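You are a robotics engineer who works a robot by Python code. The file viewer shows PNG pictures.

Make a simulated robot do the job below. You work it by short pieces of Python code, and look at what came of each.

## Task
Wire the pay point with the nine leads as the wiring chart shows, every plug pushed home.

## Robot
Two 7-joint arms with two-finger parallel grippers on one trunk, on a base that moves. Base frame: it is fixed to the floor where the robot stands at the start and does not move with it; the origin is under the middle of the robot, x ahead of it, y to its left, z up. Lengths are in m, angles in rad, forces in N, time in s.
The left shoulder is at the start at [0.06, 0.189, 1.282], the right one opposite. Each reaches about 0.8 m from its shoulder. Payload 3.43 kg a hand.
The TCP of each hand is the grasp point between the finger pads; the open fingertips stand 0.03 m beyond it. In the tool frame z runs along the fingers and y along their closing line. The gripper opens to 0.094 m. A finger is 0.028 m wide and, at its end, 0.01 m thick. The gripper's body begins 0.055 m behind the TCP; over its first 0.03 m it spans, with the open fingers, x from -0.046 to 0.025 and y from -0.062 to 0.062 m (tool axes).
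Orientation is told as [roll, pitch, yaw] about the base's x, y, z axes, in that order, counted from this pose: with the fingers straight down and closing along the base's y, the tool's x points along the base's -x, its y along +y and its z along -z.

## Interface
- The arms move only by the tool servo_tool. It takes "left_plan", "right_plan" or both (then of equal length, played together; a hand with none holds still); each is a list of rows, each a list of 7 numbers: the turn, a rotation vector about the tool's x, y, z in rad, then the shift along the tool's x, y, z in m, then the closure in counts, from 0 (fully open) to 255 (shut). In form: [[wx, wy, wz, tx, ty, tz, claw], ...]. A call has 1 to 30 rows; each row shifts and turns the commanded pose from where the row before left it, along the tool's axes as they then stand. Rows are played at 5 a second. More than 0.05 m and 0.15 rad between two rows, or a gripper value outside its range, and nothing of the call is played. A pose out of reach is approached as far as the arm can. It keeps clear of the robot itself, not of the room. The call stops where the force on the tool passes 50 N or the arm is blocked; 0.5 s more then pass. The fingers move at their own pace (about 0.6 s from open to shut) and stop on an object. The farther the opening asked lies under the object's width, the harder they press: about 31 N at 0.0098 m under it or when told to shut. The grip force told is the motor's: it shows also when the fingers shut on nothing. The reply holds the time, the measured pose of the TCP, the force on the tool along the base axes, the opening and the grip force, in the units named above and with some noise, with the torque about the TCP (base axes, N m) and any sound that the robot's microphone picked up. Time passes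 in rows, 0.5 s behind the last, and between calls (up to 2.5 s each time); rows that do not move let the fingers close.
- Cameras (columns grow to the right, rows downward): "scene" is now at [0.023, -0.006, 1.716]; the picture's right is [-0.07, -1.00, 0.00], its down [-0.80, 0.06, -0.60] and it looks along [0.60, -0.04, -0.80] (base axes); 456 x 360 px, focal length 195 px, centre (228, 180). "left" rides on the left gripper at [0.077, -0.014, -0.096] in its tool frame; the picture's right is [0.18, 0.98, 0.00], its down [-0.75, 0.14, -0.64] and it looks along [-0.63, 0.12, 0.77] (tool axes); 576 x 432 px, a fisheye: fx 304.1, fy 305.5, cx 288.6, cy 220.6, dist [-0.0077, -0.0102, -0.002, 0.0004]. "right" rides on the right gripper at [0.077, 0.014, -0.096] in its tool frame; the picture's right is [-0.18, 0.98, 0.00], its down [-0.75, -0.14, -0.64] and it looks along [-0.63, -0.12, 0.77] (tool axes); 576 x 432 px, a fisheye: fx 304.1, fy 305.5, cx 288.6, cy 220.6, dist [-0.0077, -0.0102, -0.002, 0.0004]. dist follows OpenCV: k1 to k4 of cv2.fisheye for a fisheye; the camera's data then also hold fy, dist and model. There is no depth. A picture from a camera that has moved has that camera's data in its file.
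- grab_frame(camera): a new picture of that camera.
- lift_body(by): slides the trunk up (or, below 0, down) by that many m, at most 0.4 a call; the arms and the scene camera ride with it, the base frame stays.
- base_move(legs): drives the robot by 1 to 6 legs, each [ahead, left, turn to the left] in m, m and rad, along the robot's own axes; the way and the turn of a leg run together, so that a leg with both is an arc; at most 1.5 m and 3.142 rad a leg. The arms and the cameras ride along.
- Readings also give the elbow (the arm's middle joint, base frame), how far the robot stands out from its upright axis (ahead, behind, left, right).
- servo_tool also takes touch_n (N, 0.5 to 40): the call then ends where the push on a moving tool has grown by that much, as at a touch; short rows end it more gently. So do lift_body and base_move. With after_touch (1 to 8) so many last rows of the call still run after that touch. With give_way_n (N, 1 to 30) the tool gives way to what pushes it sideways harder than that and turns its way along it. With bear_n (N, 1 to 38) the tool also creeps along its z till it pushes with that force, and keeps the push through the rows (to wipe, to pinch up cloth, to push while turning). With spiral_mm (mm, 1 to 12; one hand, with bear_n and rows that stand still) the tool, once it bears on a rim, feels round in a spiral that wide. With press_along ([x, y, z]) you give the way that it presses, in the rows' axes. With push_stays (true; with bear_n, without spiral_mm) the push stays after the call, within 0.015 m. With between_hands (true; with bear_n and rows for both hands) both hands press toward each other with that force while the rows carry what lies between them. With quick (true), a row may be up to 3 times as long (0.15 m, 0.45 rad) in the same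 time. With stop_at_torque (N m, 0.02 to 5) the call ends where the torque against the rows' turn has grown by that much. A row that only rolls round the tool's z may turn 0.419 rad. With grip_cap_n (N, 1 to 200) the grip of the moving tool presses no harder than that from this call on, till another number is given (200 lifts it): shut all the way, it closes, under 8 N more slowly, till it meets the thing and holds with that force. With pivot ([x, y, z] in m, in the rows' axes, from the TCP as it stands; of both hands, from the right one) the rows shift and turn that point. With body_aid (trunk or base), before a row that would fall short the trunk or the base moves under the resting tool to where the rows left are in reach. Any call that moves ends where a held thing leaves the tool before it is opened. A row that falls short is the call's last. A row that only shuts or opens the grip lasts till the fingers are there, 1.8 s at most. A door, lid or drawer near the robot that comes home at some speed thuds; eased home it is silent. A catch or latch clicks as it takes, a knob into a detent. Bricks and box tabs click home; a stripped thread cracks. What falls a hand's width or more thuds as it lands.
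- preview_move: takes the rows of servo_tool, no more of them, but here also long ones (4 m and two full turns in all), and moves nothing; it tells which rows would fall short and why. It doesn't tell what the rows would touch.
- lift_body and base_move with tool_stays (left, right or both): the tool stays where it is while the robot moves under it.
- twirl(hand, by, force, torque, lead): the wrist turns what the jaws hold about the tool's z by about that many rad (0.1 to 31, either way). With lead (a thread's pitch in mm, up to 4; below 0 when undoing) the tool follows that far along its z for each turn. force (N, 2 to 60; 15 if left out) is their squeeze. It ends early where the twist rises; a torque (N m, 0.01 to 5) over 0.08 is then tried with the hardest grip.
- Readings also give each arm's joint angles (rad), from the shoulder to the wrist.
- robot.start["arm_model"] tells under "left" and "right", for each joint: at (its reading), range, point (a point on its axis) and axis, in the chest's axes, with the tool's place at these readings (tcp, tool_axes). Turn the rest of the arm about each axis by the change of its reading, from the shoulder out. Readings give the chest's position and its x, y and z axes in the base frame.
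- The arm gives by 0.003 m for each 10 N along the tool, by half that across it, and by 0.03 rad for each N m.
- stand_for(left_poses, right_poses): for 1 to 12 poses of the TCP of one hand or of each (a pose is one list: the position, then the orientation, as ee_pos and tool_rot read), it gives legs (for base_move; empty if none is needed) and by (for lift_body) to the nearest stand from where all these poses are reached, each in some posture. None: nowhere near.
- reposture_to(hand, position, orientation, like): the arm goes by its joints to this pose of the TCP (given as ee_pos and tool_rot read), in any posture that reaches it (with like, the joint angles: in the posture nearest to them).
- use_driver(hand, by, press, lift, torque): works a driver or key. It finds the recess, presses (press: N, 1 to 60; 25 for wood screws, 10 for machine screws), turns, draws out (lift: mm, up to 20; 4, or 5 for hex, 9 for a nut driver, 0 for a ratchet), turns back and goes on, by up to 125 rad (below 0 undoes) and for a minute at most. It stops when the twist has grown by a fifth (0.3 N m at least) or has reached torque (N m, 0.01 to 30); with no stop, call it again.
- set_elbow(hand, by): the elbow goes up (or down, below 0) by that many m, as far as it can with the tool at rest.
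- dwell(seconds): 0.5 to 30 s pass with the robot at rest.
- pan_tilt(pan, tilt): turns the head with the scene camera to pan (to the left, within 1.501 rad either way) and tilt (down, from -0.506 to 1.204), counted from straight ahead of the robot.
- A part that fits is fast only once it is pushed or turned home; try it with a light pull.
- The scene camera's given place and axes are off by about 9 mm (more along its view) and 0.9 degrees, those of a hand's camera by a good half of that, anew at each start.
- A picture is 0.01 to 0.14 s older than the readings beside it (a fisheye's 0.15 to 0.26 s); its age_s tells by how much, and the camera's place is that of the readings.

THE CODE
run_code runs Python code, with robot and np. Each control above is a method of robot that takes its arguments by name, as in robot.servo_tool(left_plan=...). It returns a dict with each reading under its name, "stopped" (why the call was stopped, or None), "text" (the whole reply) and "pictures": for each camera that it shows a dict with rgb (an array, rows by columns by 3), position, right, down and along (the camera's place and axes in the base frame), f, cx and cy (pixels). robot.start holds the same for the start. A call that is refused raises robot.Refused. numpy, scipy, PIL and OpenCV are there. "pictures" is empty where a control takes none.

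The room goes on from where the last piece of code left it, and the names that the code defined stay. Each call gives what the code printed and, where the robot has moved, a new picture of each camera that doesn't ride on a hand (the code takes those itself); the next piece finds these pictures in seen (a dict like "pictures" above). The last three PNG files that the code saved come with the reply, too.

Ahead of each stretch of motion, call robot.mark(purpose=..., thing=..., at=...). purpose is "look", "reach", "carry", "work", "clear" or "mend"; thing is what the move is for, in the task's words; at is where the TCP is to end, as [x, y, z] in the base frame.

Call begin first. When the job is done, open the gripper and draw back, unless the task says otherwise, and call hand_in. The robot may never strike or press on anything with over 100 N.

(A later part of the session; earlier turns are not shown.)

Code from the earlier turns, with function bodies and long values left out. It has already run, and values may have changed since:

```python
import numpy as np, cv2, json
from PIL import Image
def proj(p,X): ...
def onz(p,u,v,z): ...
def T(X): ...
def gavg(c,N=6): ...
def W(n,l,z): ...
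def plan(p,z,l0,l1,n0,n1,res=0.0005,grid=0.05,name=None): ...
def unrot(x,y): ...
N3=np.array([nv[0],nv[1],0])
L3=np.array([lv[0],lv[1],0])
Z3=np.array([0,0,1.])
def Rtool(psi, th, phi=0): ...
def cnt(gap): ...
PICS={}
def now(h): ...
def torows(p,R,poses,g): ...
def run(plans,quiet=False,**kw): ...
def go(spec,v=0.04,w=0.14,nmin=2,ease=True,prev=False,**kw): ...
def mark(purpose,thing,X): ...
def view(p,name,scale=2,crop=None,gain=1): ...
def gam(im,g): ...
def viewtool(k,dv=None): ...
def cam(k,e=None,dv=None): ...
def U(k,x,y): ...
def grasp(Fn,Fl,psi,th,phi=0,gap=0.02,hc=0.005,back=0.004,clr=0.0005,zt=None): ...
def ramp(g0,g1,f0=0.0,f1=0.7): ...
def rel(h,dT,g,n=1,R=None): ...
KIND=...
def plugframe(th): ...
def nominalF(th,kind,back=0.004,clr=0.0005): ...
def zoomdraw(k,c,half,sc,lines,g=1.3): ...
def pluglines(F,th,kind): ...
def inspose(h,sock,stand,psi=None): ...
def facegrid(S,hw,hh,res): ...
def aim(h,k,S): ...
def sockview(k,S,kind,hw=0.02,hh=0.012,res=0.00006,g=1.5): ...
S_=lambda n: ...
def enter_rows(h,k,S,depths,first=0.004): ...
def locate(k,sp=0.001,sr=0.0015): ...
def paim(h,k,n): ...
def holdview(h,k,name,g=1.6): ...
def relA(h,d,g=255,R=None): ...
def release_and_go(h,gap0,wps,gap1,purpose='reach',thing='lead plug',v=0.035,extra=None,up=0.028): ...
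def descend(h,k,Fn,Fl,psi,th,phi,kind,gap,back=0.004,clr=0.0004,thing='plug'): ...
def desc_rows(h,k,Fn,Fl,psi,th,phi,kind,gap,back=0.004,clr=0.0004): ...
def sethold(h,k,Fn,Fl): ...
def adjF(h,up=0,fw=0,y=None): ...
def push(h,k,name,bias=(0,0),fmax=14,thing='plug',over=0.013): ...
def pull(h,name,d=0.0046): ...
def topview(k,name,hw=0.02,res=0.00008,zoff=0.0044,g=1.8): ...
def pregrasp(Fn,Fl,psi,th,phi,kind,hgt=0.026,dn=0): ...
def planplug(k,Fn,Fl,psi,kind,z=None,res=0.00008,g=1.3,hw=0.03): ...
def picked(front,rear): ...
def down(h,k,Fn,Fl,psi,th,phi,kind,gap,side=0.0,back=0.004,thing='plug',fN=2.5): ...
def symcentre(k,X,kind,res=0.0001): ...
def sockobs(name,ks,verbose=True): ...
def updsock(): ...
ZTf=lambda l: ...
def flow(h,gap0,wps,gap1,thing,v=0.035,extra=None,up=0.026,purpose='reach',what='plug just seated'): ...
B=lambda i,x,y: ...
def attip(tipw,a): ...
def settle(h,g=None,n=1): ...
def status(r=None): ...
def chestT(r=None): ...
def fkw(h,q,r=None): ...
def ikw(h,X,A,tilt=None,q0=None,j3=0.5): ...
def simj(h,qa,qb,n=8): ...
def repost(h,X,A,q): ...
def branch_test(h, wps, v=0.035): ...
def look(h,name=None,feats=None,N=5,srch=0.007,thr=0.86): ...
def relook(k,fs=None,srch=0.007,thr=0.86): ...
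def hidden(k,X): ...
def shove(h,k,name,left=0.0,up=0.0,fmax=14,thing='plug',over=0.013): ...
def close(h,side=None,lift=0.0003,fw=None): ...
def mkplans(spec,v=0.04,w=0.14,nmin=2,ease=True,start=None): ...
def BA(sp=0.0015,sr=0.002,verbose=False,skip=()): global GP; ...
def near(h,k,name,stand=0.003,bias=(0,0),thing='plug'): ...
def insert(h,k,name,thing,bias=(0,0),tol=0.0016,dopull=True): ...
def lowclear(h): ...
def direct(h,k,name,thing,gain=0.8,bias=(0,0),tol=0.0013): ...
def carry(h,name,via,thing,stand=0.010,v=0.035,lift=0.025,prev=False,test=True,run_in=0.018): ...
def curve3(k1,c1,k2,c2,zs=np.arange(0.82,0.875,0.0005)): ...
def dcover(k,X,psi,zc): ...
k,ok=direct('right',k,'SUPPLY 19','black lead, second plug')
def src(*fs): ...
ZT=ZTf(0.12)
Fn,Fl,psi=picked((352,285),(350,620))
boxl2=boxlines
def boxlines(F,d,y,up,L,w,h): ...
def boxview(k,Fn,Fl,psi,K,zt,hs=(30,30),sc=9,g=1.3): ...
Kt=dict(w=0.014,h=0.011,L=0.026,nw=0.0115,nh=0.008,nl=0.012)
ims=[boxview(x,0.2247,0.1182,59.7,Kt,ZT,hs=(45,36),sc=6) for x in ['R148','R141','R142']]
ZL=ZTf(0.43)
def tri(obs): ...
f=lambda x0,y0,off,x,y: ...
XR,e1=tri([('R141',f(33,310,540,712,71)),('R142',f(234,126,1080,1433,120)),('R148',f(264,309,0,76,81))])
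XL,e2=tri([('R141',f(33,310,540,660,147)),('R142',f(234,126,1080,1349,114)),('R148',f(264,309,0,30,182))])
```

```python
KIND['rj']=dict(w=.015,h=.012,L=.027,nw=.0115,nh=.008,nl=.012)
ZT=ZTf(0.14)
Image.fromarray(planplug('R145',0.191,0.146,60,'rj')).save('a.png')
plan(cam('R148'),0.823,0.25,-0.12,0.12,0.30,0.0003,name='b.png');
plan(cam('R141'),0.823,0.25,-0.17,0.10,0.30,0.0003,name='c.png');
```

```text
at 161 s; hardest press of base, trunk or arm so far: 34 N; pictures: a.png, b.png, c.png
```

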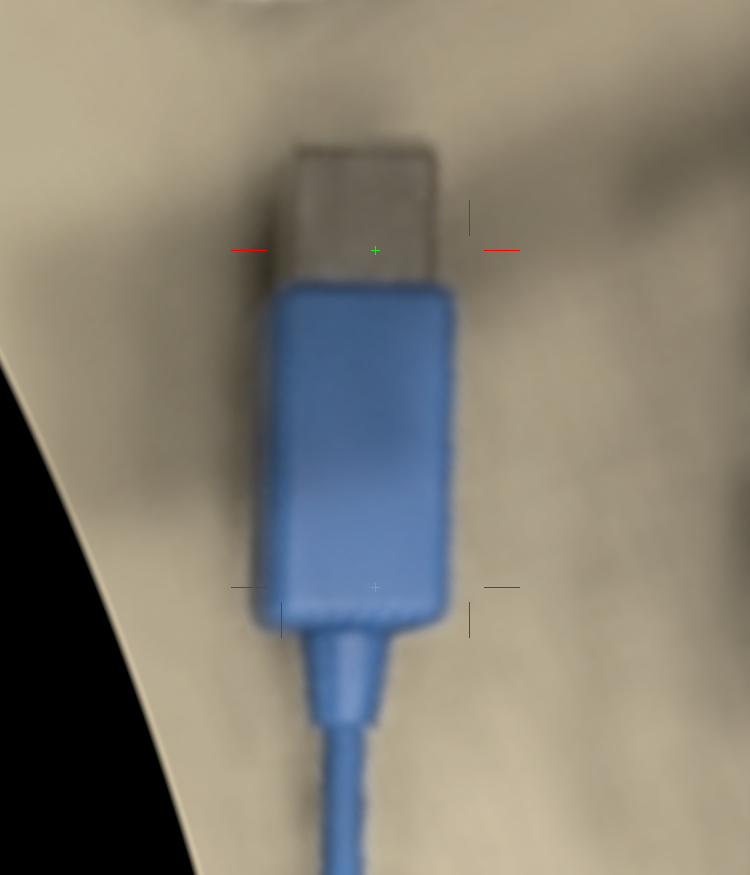

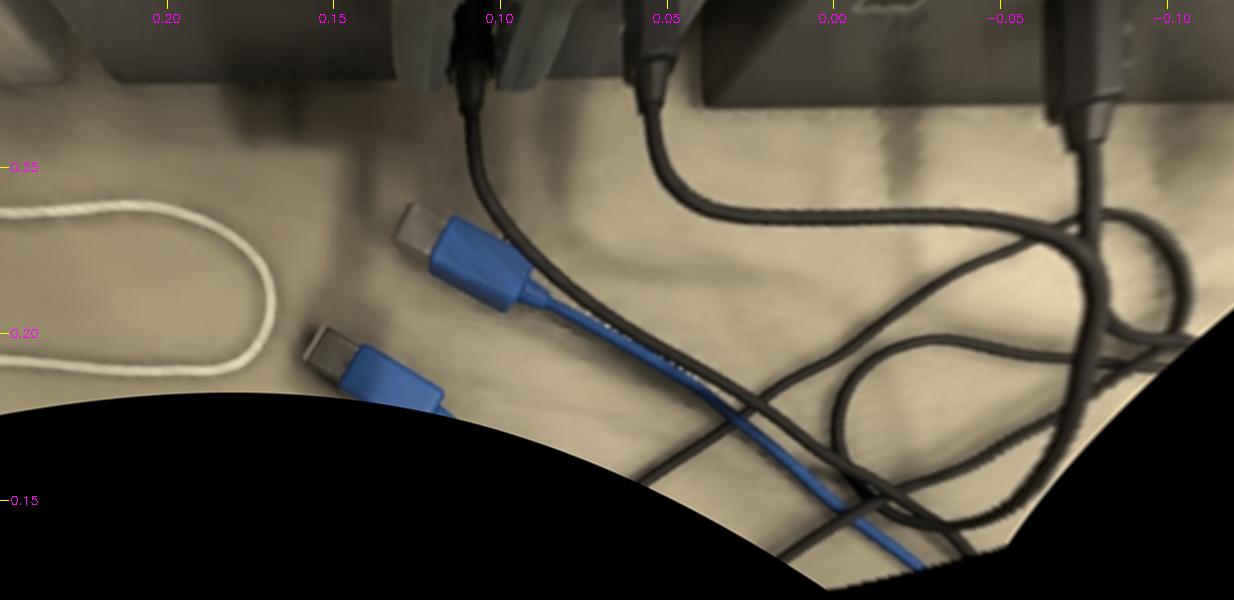

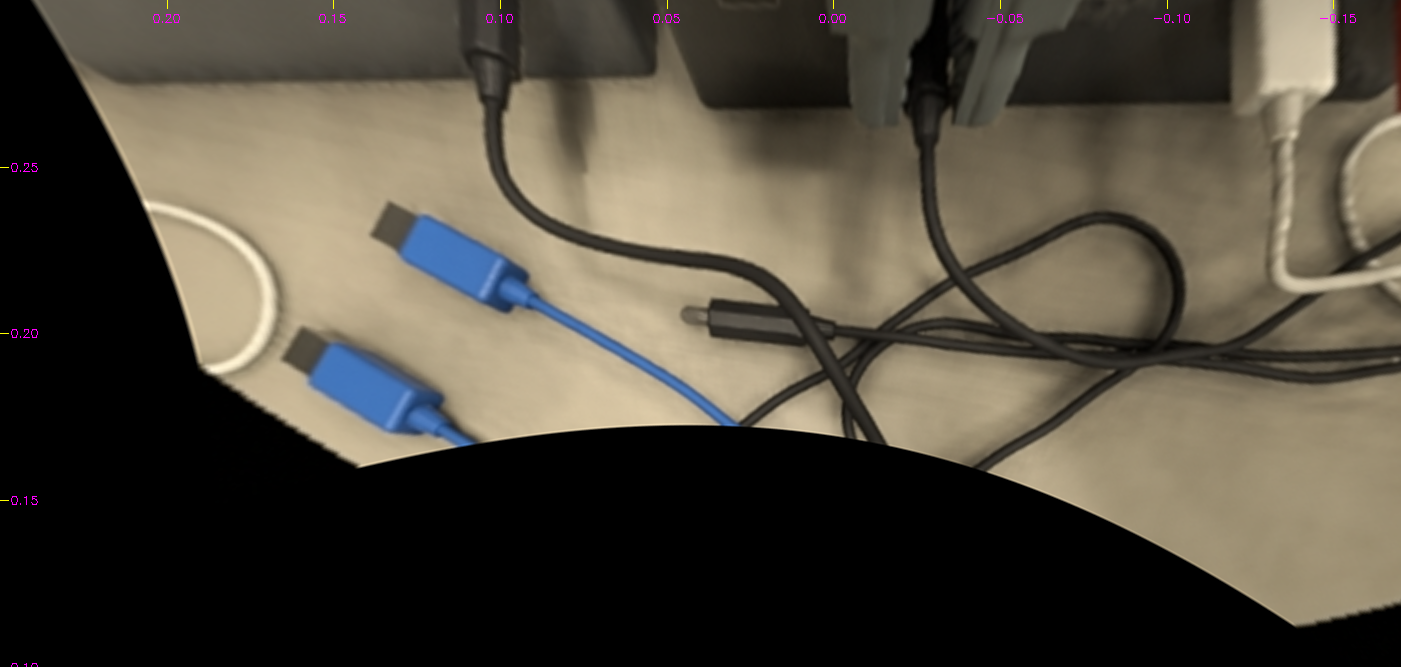

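```python
Fn,Fl,psi=picked((365,286),(358,622))
X,A=pregrasp(Fn,Fl,psi,9,0,'rj',hgt=0.03)
print(T(X),A)
wps=[(W(0.222,0.122,0.915),(25,9,0)),(X,A)]
print(branch_test('right',wps))
r=flow('right',0.0195,wps,0.026,'blue lead, first plug',what='black plug in SUPPLY 19')
if r:
    status(); k=look('right'); view(PICS[k],'a.png',2,1.3); Image.fromarray(planplug(k,Fn,Fl,psi,'rj')).save('b.png')
```

```text
F [0.1889 0.1439 0.8331] psi 58.8 len 0.0269
[0.1748 0.1206 0.8831] (58.80651057601807, 9, 0)
(9, 'every row is in reach')
opened: gap 0.0196 F [0.8, 0.3, 0.4] None
right pos [0.1703 0.1227 0.883 ] ang [58.6  9.1 -0.3] F [-0.4  0.3  0.8] gap 0.0258 grip 0.1 q [-0.833, 0.937, 0.276, 1.246, 0.052, 0.525, -0.241]
t 164.6 stopped None ["right joints allow a turn about the tool's z of: [3.142, -2.618]", 'hardest press of base, trunk or arm so far: 34 N', 'stops so far: 1']
chest z 1.1578
chest 1.158 | left elbow n 0.058 z 1.306 shelf 0.094 J5 2.84 J6 -0.43 | right elbow n 0.019 z 1.278 shelf 0.142 J5 0.05 J6 0.53
R150 n 3 rms 0.08 d [ 0.7 -0.5  0. ] [-0.03  0.01  0.02] sd [0.37 0.18 0.27]
Traceback (most recent call last):
  File "code100", line 8, in <module>
    status(); k=look('right'); view(PICS[k],'a.png',2,1.3); Image.fromarray(planplug(k,Fn,Fl,psi,'rj')).save('b.png')
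                               ~~~~^^^^^^^^^^^^^^^^^^^^^^^
  File "code8", line 78, in view
    save(im,name,scale,crop)
    ~~~~^^^^^^^^^^^^^^^^^^^^
  File "code1", line 8, in save
    if crop: im=im[crop[1]:crop[3],crop[0]:crop[2]]
                   ~~~~^^^
TypeError: 'float' object is not subscriptable
at 165 s; hardest press of base, trunk or arm so far: 34 N; pictures: scene
```

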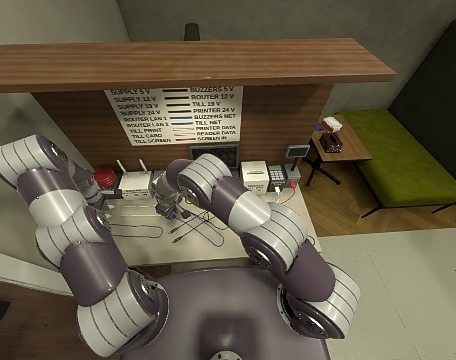

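```python
view(PICS[k],'a.png',2,gain=1.3); Image.fromarray(planplug(k,Fn,Fl,psi,'rj')).save('b.png'); print(k,T(viewtool(k)[0]))
```

```text
R150 [0.1708 0.1222 0.8839]
at 165 s; hardest press of base, trunk or arm so far: 34 N; pictures: a.png, b.png
```

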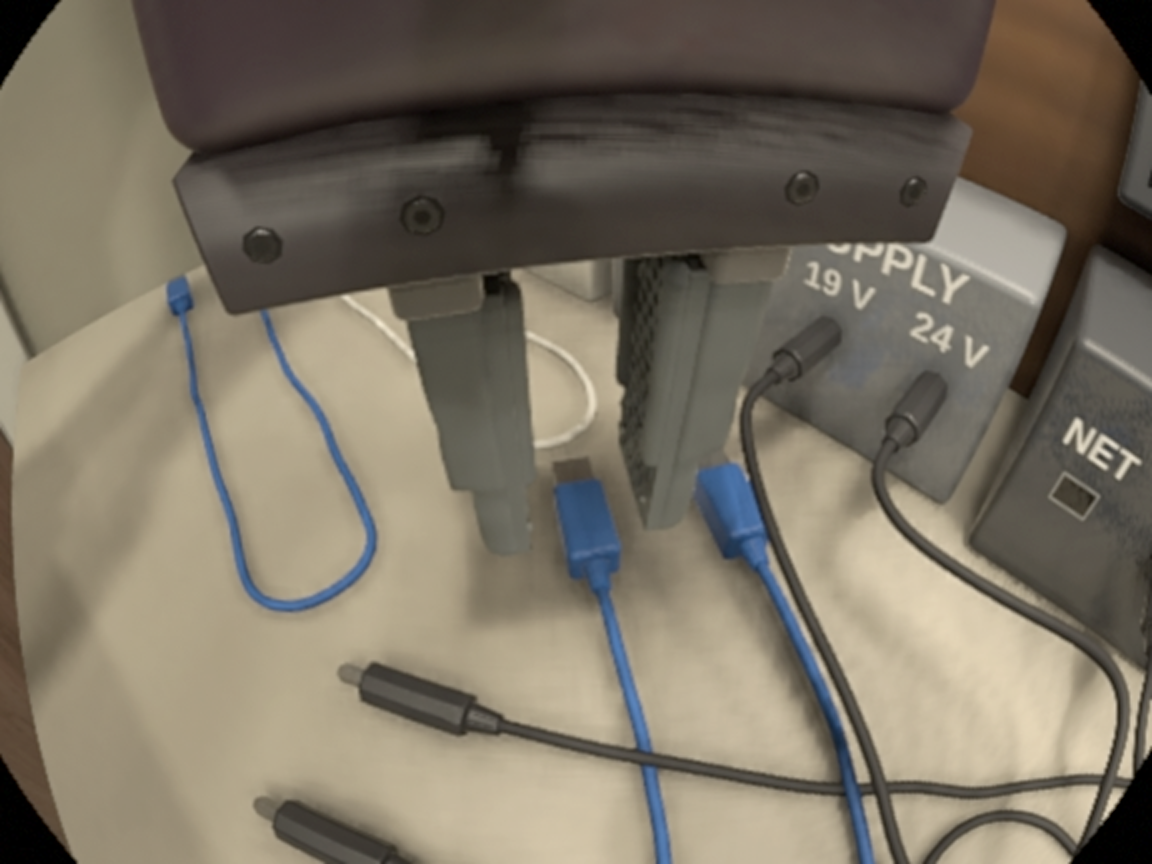

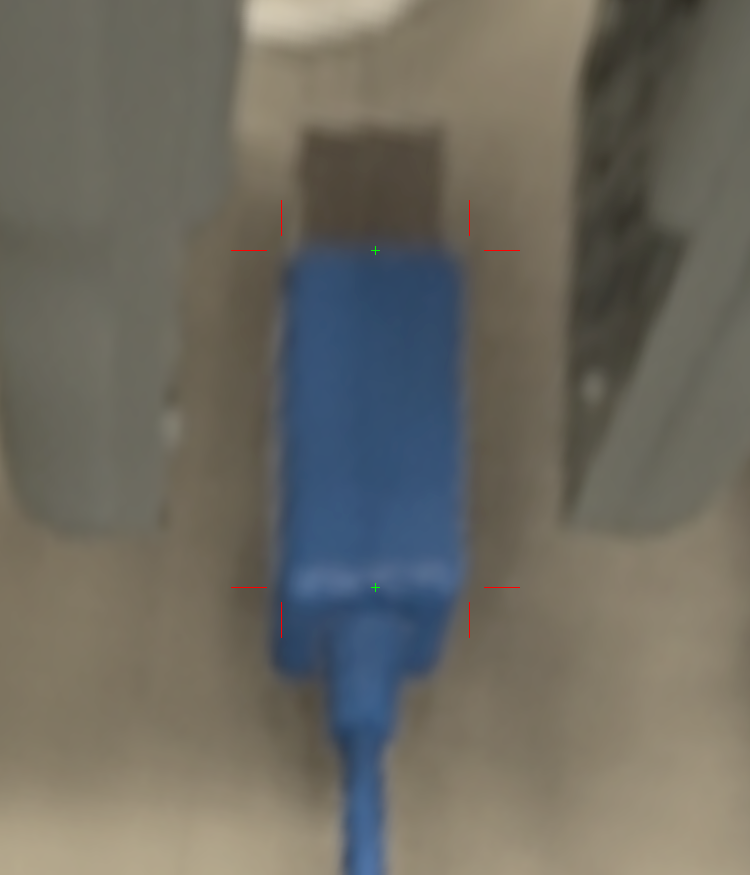

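```python
c1=[(765,383),(750,405),(746,435),(754,475),(768,520),(786,565),(808,615),(830,665),(852,720),(875,780),(897,855)]
c2=[(592,555),(600,580),(615,610),(640,638),(670,660),(700,676),(750,696),(800,711),(870,726),(950,740),(1050,754),(1150,768)]
curve3('R150',c1,'R148',c2,zs=np.arange(0.82,0.885,0.0005))
print('K3')
c1=[(888,445),(880,475),(890,515),(925,550),(980,583),(1040,615),(1090,645),(1118,685),(1120,740),(1108,800)]
c2=[(758,525),(775,550),(800,572),(840,585),(890,578),(950,560),(1000,542),(1050,533),(1085,545),(1112,585),(1132,635),(1142,690),(1130,740),(1095,768)]
curve3('R150',c1,'R148',c2,zs=np.arange(0.82,0.895,0.0005))
Image.fromarray(planplug(k,0.225,0.1185,59.7,'rj')).save('b.png')
ps=gavg('scene',8); plan(ps,0.822,0.30,-0.30,-0.02,0.30,0.0005,name='a.png');
```

```text
(765, 383) [0.2348 0.114  0.863 ] 0.3
(750, 405) [0.2245 0.1119 0.862 ] 0.3
(746, 435) [0.2142 0.1058 0.8615] 0.1
(754, 475) [0.2017 0.0947 0.864 ] 0.0
(768, 520) [0.2015 0.0876 0.8535] 1.4
(786, 565) [0.2083 0.081  0.834 ] 0.5
(808, 615) [0.1997 0.0672 0.8335] 0.2
(830, 665) [0.1922 0.0543 0.8325] 0.0
(852, 720) [0.1878 0.0405 0.825 ] 0.1
(875, 780) [0.1803 0.0251 0.821 ] 0.2
(897, 855) [0.168  0.0073 0.82  ] 2.4
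K3
(888, 445) [0.2374 0.0743 0.864 ] 0.1
(880, 475) [0.2248 0.0708 0.8645] 0.2
(890, 515) [0.2294 0.0644 0.8505] 3.9
(925, 550) [0.2559 0.0511 0.821 ] 0.2
(980, 583) [0.2178 0.0343 0.8595] 0.2
(1040, 615) [0.2148 0.0174 0.865 ] 0.3
(1090, 645) [0.1917 0.0121 0.888 ] 0.2
(1118, 685) [ 0.2002 -0.0045  0.876 ] 1.4
(1120, 740) [ 0.228  -0.0384  0.8325] 0.1
(1108, 800) [ 0.1863 -0.0216  0.862 ] 0.4
at 165 s; hardest press of base, trunk or arm so far: 34 N; pictures: b.png, a.png
```

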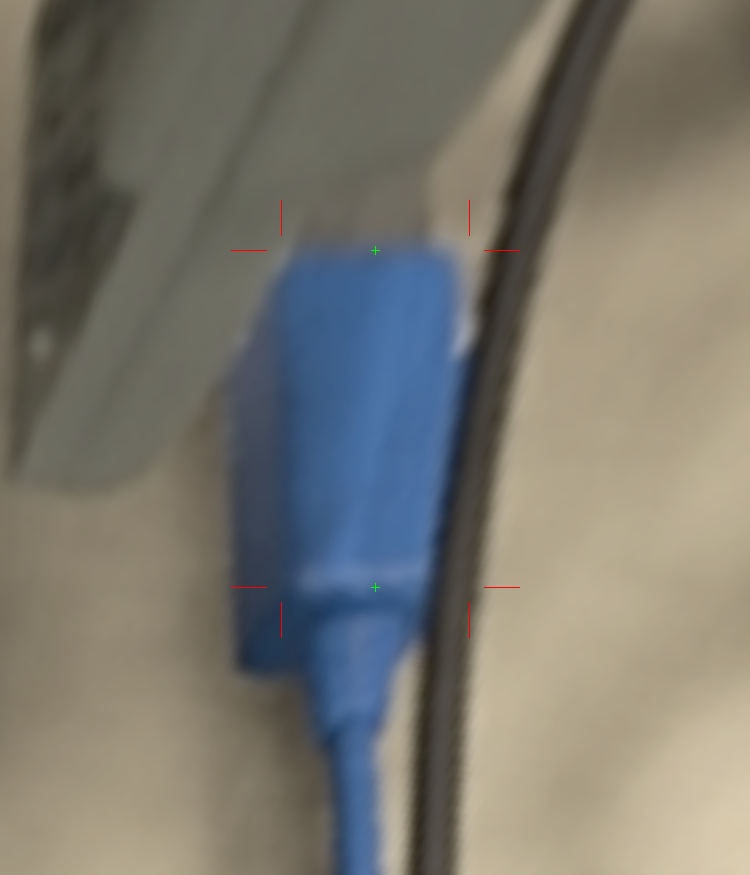

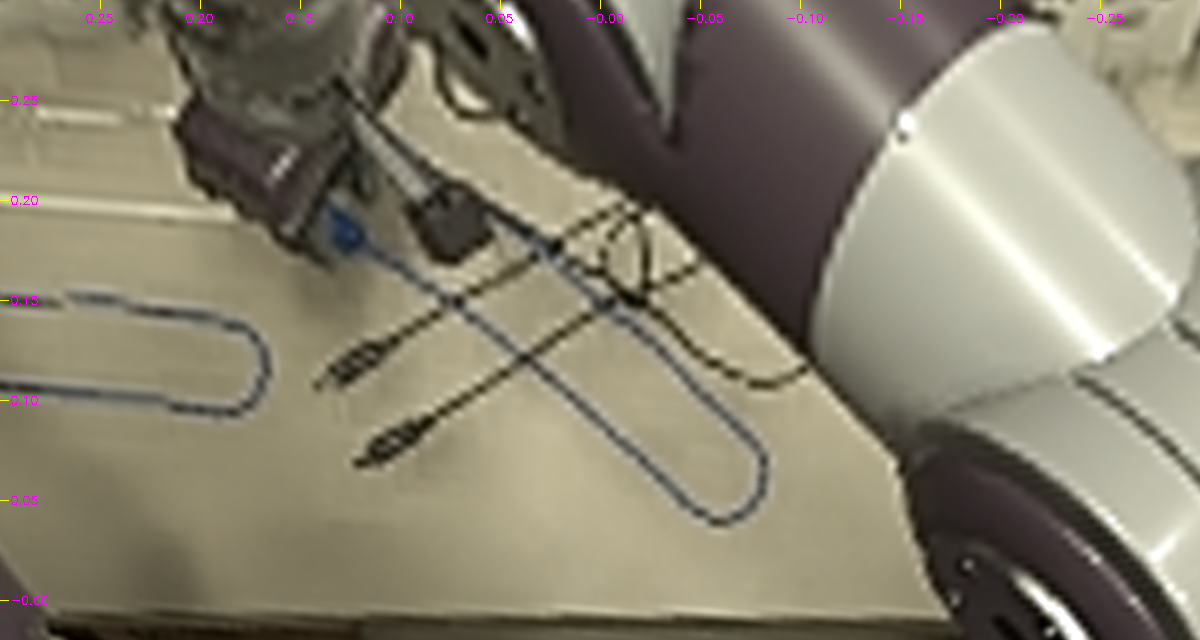

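```python
c2=[(592,555),(600,580),(615,610),(640,638),(670,660),(700,676),(750,696),(800,711),(870,726)]
zs=[0.8625,0.862,0.861,0.860,0.858,0.856,0.851,0.846,0.838]
K2c=np.array([T(onz(*U('R148',*xy),z)) for xy,z in zip(c2,zs)]); print(K2c.round(4))
c3=[(758,525),(775,550),(800,572),(840,585),(890,578),(950,560),(1000,542),(1050,533)]
K3c=np.array([T(onz(*U('R148',*xy),z)) for xy,z in zip(c3,[0.8625,0.8625,0.862,0.862,0.862,0.863,0.865,0.868])]); print(K3c.round(4))
def tipto(n,l,z,A): return W(n,l,z)-0.03*Rtool(*A)[:,2],A
def foot(X,A,gap,z,thick):
    R=Rtool(*A); out=[]
    for s in(-1,1):
        P=[X+sx*0.014*R[:,0]+s*(gap/2+t)*R[:,1] for sx,t in((-1,0),(1,0),(1,thick),(-1,thick))]
        out.append([T(p+R[:,2]*(z-p[2])/R[2,2]) for p in P])
    return np.array(out)
im=np.full((900,900,3),255,np.uint8); px=lambda P:np.round(np.c_[(0.15-np.atleast_2d(P)[:,1]),(0.28-np.atleast_2d(P)[:,0])]*8000).astype(np.int32)
for c in (K2c,K3c): cv2.polylines(im,[px(c)],False,(0,0,0),28)
for l in (0.1146,0.0746): cv2.fillPoly(im,[px(np.array([(0.2754,l-.005),(0.2754,l+.005),(0.2474,l+.005),(0.239,l+.003),(0.239,l-.003),(0.2474,l-.005)]))],(60,60,60))
for L in boxl2(0.225,0.1185,59.7,KIND['rj'],ZT):
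    for p,q in L: cv2.polylines(im,[px(np.array([T(p),T(q)]))],False,(0,0,255),2)
X1,A1=tipto(0.227,0.0925,0.862,(32,9,0))
for f_ in foot(X1,A1,0,0.862,0.01): cv2.polylines(im,[px(f_)],True,(255,0,0),2)
G=grasp(0.225,0.1185,59.7,9,0,gap=0.022,hc=0.006)
for f_ in foot(G,(59.7,9,0),0.022,0.862,0.015): cv2.polylines(im,[px(f_)],True,(0,160,0),2)
Image.fromarray(im).save('a.png')
```

```text
[[0.2401 0.1143 0.8625]
 [0.2334 0.1138 0.862 ]
 [0.2258 0.1121 0.861 ]
 [0.2185 0.1082 0.86  ]
 [0.2129 0.1029 0.858 ]
 [0.2085 0.0973 0.856 ]
 [0.2029 0.0866 0.851 ]
 [0.1975 0.0748 0.846 ]
 [0.1899 0.0555 0.838 ]]
[[ 0.2399  0.0739  0.8625]
 [ 0.2319  0.0726  0.8625]
 [ 0.2248  0.0688  0.862 ]
 [ 0.2188  0.0608  0.862 ]
 [ 0.2169  0.0474  0.862 ]
 [ 0.2159  0.029   0.863 ]
 [ 0.2149  0.0121  0.865 ]
 [ 0.2104 -0.0039  0.868 ]]
at 165 s; hardest press of base, trunk or arm so far: 34 N; pictures: a.png
```

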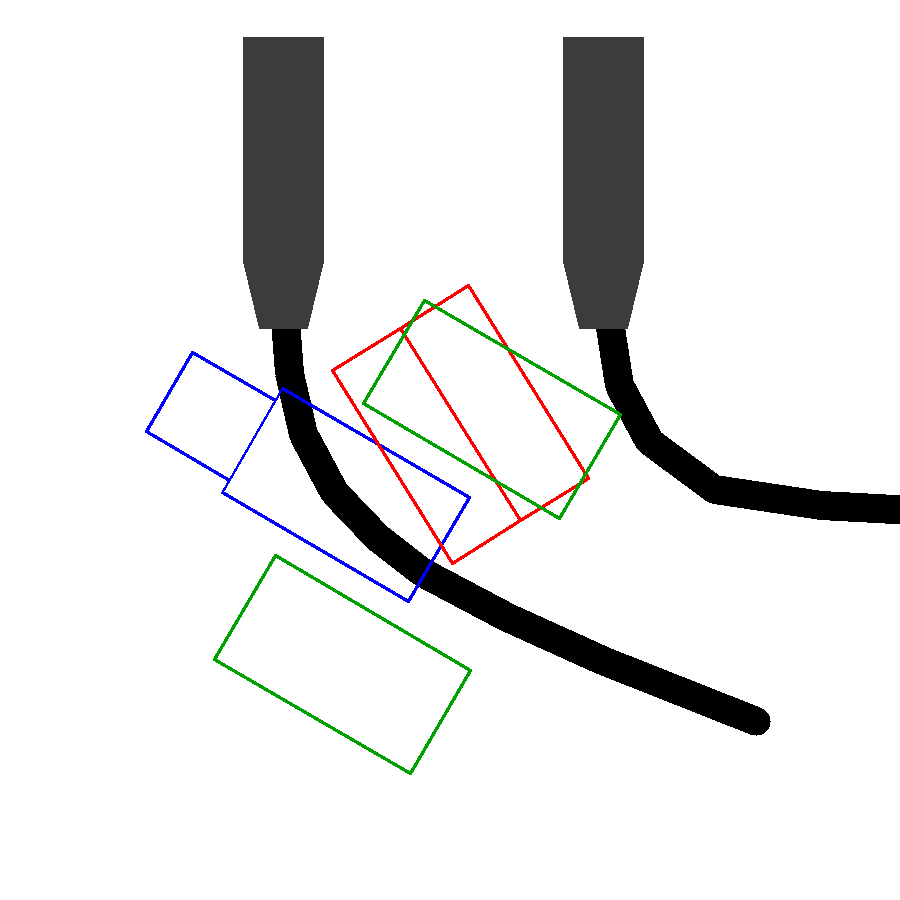

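```python
ZT=ZTf(0.11)
p,R=now('right')
X1,A1=tipto(0.2293,0.0915,0.8735,(42,9,0))
wps=[tipto(0.186,0.121,0.876,(56,9,0)),tipto(0.212,0.102,0.882,(47,9,0)),(X1,A1)]
mark('reach','blue lead, first plug',X1)
r=go({'right':(wps,ramp(cnt(0.026),cnt(0.002),0,0.6))},v=0.03)
if r:
    status(); k=look('right'); view(PICS[k],'a.png',2,gain=1.3); p,R=viewtool(k); print(T(p+0.03*R[:,2]))
```

```text
right pos [0.2279 0.0882 0.904 ] ang [42.2  8.8  0.6] F [-0.1  0.5  0.3] gap 0.0026 grip 0.0 q [-0.714, 0.955, 0.23, 1.185, 0.024, 0.614, -0.044]
t 166.1 stopped None ["right joints allow a turn about the tool's z of: [2.967, -2.967]", 'hardest press of base, trunk or arm so far: 34 N', 'stops so far: 1']
  err right [ 1.44 -0.74  1.53] [ 0.09 -0.2   0.64]
chest 1.158 | left elbow n 0.058 z 1.306 shelf 0.094 J5 2.84 J6 -0.43 | right elbow n 0.041 z 1.280 shelf 0.122 J5 0.02 J6 0.61
R151 n 9 rms 0.1 d [ 0.   0.8 -0.8] [-0.06  0.04  0.  ] sd [0.14 0.14 0.16]
[0.2304 0.0917 0.8742]
at 166 s; hardest press of base, trunk or arm so far: 34 N; pictures: scene, a.png
```

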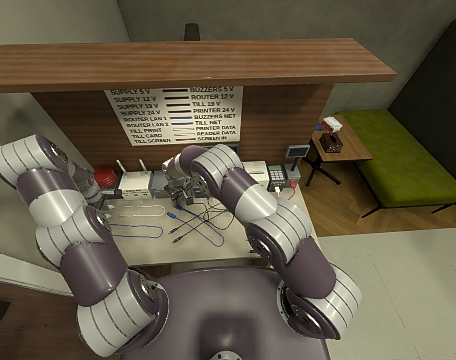

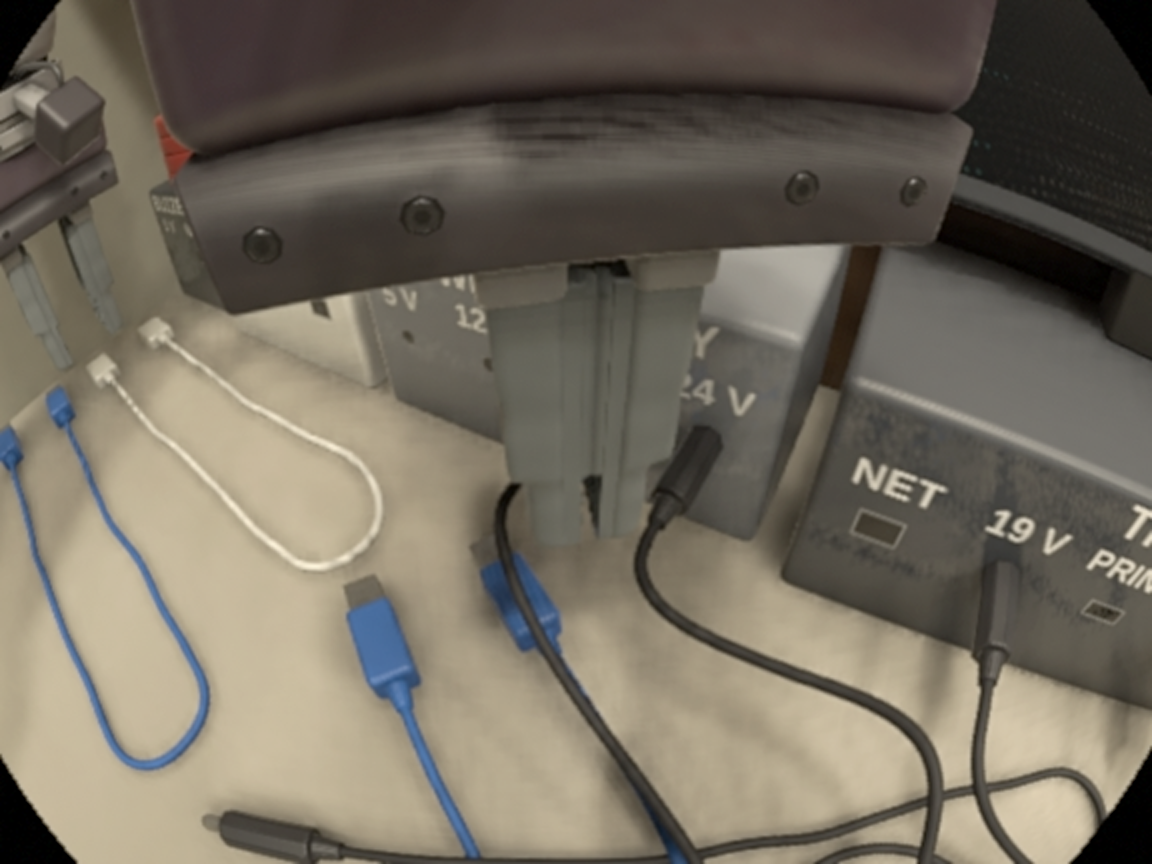

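```python
c1=[(513,490),(502,515),(502,545),(512,580),(528,615),(545,648),(570,685),(600,730),(640,785),(690,850)]
c2=[(765,383),(750,405),(746,435),(754,475),(768,520),(786,565),(808,615),(830,665),(852,720),(875,780),(897,855)]
curve3('R151',c1,'R150',c2,zs=np.arange(0.82,0.885,0.0005))
print('K3')
c1=[(657,525),(644,550),(643,578),(660,607),(700,634),(750,657),(800,677),(850,695),(900,720),(928,755),(936,800),(931,850)]
c2=[(888,445),(880,475),(890,515),(925,550),(980,583),(1040,615),(1090,645),(1118,685),(1120,740),(1108,800),(1092,850)]
curve3('R151',c1,'R150',c2,zs=np.arange(0.82,0.895,0.0005))
```

```text
(513, 490) [0.2303 0.1126 0.864 ] 0.1
(502, 515) [0.2222 0.1106 0.863 ] 0.0
(502, 545) [0.2157 0.1064 0.86  ] 0.3
(512, 580) [0.2095 0.0993 0.857 ] 0.2
(528, 615) [0.2043 0.0911 0.854 ] 0.4
(545, 648) [0.1998 0.0834 0.851 ] 0.3
(570, 685) [0.1957 0.0738 0.847 ] 0.3
(600, 730) [0.1899 0.062  0.844 ] 0.2
(640, 785) [0.1832 0.0471 0.8395] 0.2
(690, 850) [0.175  0.0284 0.833 ] 0.4
K3
(657, 525) [0.2443 0.0753 0.8565] 0.1
(644, 550) [0.2296 0.0723 0.8645] 0.2
(643, 578) [0.2221 0.0687 0.8645] 0.3
(660, 607) [0.2193 0.0623 0.86  ] 0.2
(700, 634) [0.2181 0.0508 0.858 ] 0.0
(750, 657) [0.2161 0.0375 0.861 ] 0.3
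(800, 677) [0.2146 0.025  0.864 ] 0.4
(850, 695) [0.2136 0.013  0.8665] 0.2
(900, 720) [0.2105 0.0007 0.8695] 0.3
(928, 755) [ 0.2039 -0.0074  0.8715] 0.2
(936, 800) [ 0.1955 -0.013   0.87  ] 0.2
(931, 850) [ 0.1851 -0.016   0.869 ] 0.3
at 166 s; hardest press of base, trunk or arm so far: 34 N; pictures: none, as the robot has not moved
```

```python
Fn,Fl,psi=0.225,0.1185,59.7
G=grasp(Fn,Fl,psi,9,0,gap=0.022,hc=0.006,clr=0); Rg=Rtool(psi,9,0); Xp=G-Rg[:,2]*0.0165
p0,Ra=viewtool(k)
Xa,Aa=tipto(0.2293,0.0917,0.862,(42,9,0)); Xb,Ab=tipto(0.2293,0.0917,0.849,(42,9,0)); Xc,Ac=tipto(0.229,0.092,0.8415,(44,9,0))
poses=[(Xa,Rtool(*Aa)),(Xb,Rtool(*Ab)),(Xc,Rtool(*Ac))]; gs=[cnt(0.002)]*3
for f_ in (0.25,0.5,0.75,0.93,1.0):
    poses.append((Xc+(Xp-Xc)*f_,Rtool(44+(psi-44)*f_,9,0))); gs.append(cnt(0.002+0.020*min(1,f_*1.1)))
rows=torows(p0,Ra,poses,gs)+[[0,0,0,0,0,0,cnt(0.022)]]*2
print(robot.preview_move(right_plan=rows)['text'][:100])
mark('reach','blue lead, first plug',G)
r=run({'right_plan':rows})
k=look('right'); view(PICS[k],'a.png',2,gain=1.3); Image.fromarray(planplug(k,Fn,Fl,psi,'rj')).save('b.png'); print(T(viewtool(k)[0])-T(Xp))
```

```text
every row is in reach
right pos [0.2114 0.0954 0.8678] ang [59.6  9.  -0.3] F [ 0.9  0.  -0.5] gap 0.0218 grip 0.0 q [-0.733, 1.012, 0.262, 1.164, 0.086, 0.553, -0.382]
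t 168.4 stopped None ["right joints allow a turn about the tool's z of: [3.316, -2.618]", 'hardest press of base, trunk or arm so far: 34 N', 'stops so far: 1']
R152 n 4 rms 0.07 d [ 0.1 -0.1  0.4] [ 0. -0.  0.] sd [0.64 0.29 0.47]
[ 0.0004 -0.0005 -0.0009]
at 168 s; hardest press of base, trunk or arm so far: 34 N; pictures: scene, a.png, b.png
```

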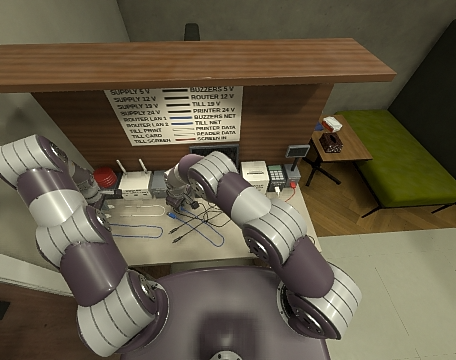

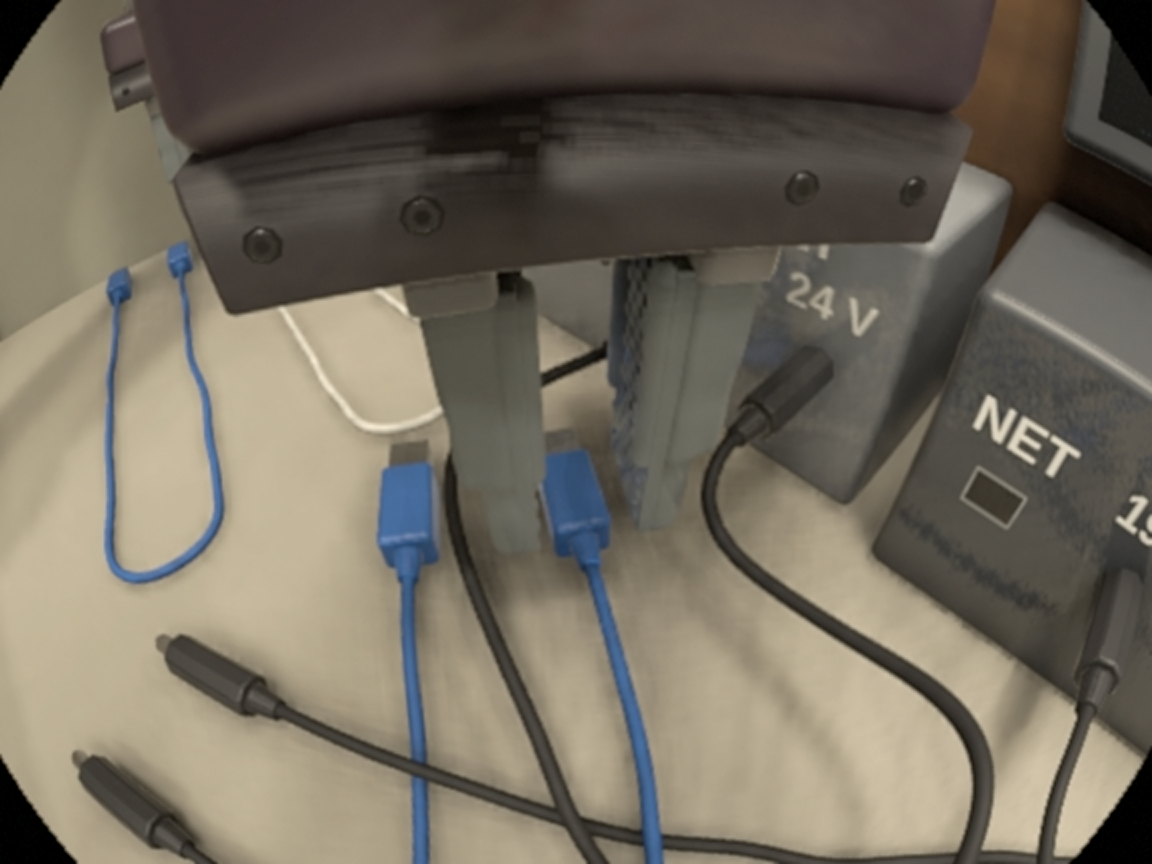

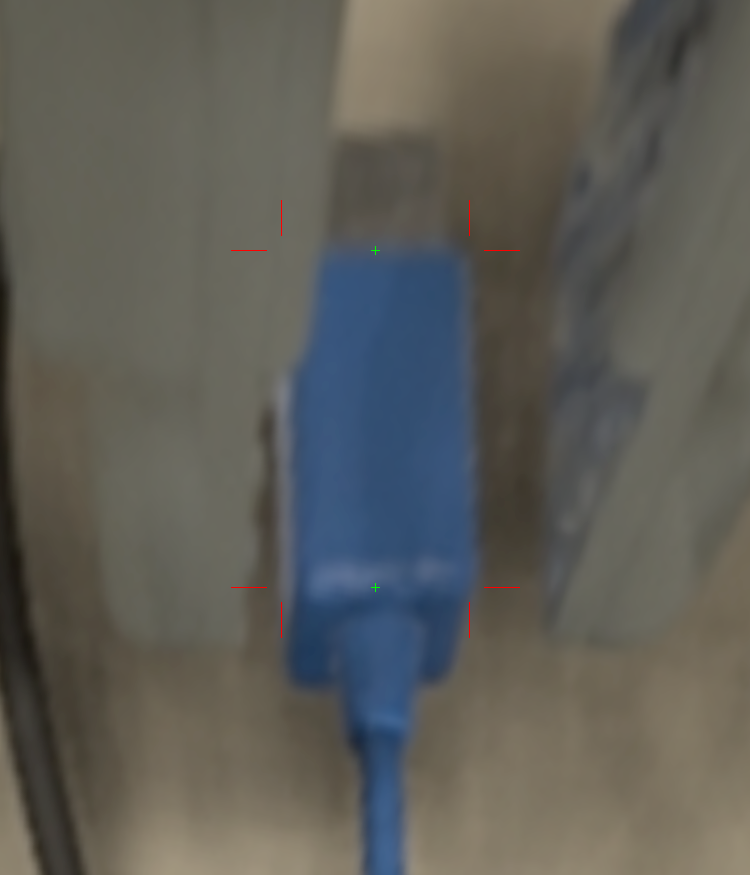

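```python
Fn,Fl,psi=picked((381,249),(386,588))
k=down('right',k,Fn,Fl,psi,9,0,'rj',0.022,thing='blue lead, first plug')
if k and lowclear('right')<0.0035: k=close('right'); view(PICS[k],'a.png',2,gain=1.3)
```

```text
F [0.2255 0.1183 0.833 ] psi 60.5 len 0.0271
down: stopped in row 9 (right hand): reading-target [ 0.4 -0.3 -0.3] F [0.8, -1.5, 0.9] q [-0.733, 1.061, 0.26, 1.126, 0.091, 0.546, -0.403]
R153 n 3 rms 0.02 d [0.7 0.  1.6] [-0.01 -0.    0.01] sd [0.75 0.34 0.48]
seen-target [-0.  -0.4 -0.4] tips over counter -0.4 mm ang [60.6  8.8 -0.1]
fw 0.0 side 0.0 gap 0.0138 grip 31.4 F [0.3, -0.4, 0.6] None
R154 n 4 rms 0.04 d [0.1 0.3 0.2] [-0.01  0.    0.  ] sd [0.62 0.28 0.38]
vision-nominal: fw 0.5 up 0.1 side -0.6
at 171 s; hardest press of base, trunk or arm so far: 34 N; pictures: scene, b.png, a.png
```

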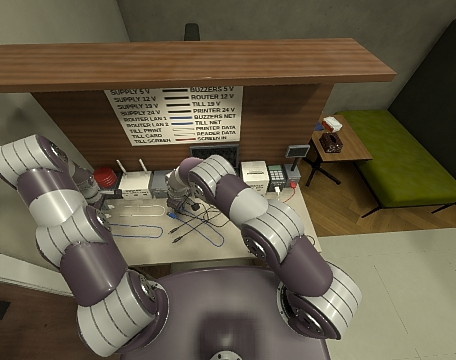

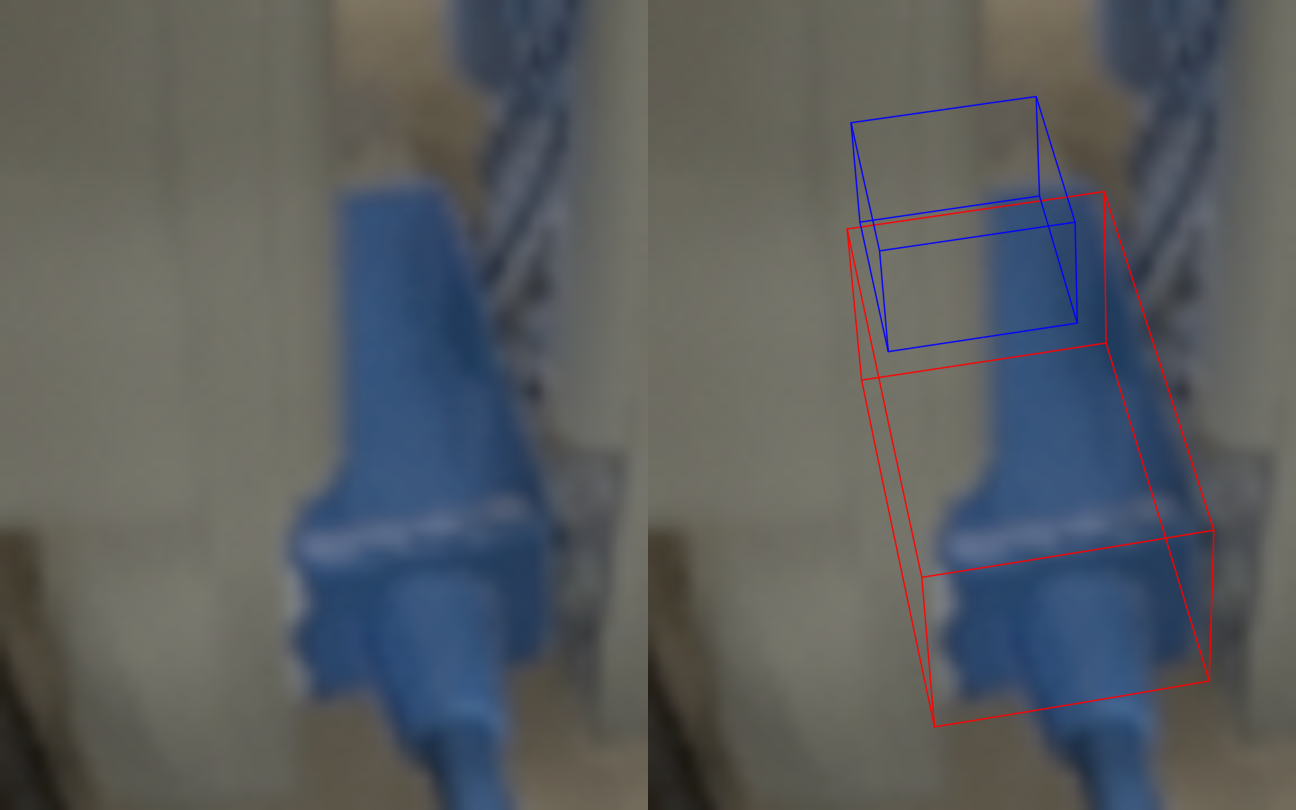

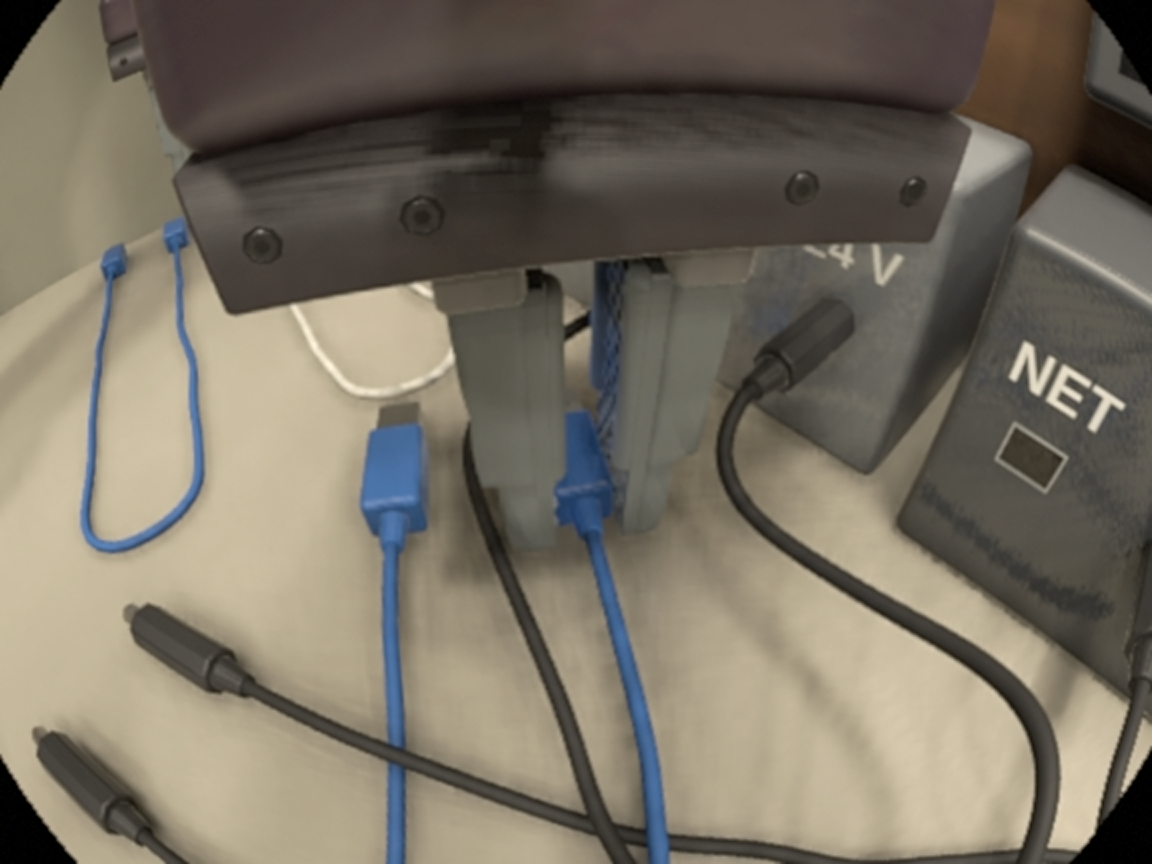

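```python
KIND['rj']['w']=0.014
adjF('right',fw=0.001)
via=[(W(0.203,0.083,0.861),(51,9,0)),(W(0.199,0.076,0.885),(42,9,0)),(W(0.200,0.066,0.912),(30,9,0)),(W(0.210,0.036,0.917),(10,9,0))]
k2=carry('right','TILL NET',via,'blue lead, first plug',lift=0.003,run_in=0.012,v=0.025)
if k2: k=k2
```

```text
right pos [0.2207 0.0176 0.8878] ang [ 1.1  9.2 -0.2] F [-0.8  0.3 -0.1] gap 0.0138 grip 31.3 q [-0.661, 0.82, 0.363, 1.351, -0.211, 0.487, 0.819]
t 174.5 stopped None ["right joints allow a turn about the tool's z of: [2.094, -3.84]", 'hardest press of base, trunk or arm so far: 34 N', 'stops so far: 1']
chest 1.158 | left elbow n 0.058 z 1.306 shelf 0.094 J5 2.84 J6 -0.43 | right elbow n 0.038 z 1.298 shelf 0.116 J5 -0.21 J6 0.49
R155 n 19 rms 0.21 d [-1.1  0.2 -0.8] [-0.08  0.11 -0.01] sd [0.07 0.1  0.11]
standoff 9.7 left -0.17 up -0.21 mm; yaw 0.23 pitch -0.02 roll -0.22
at 175 s; hardest press of base, trunk or arm so far: 34 N; pictures: scene, a.png, b.png, c.png
```

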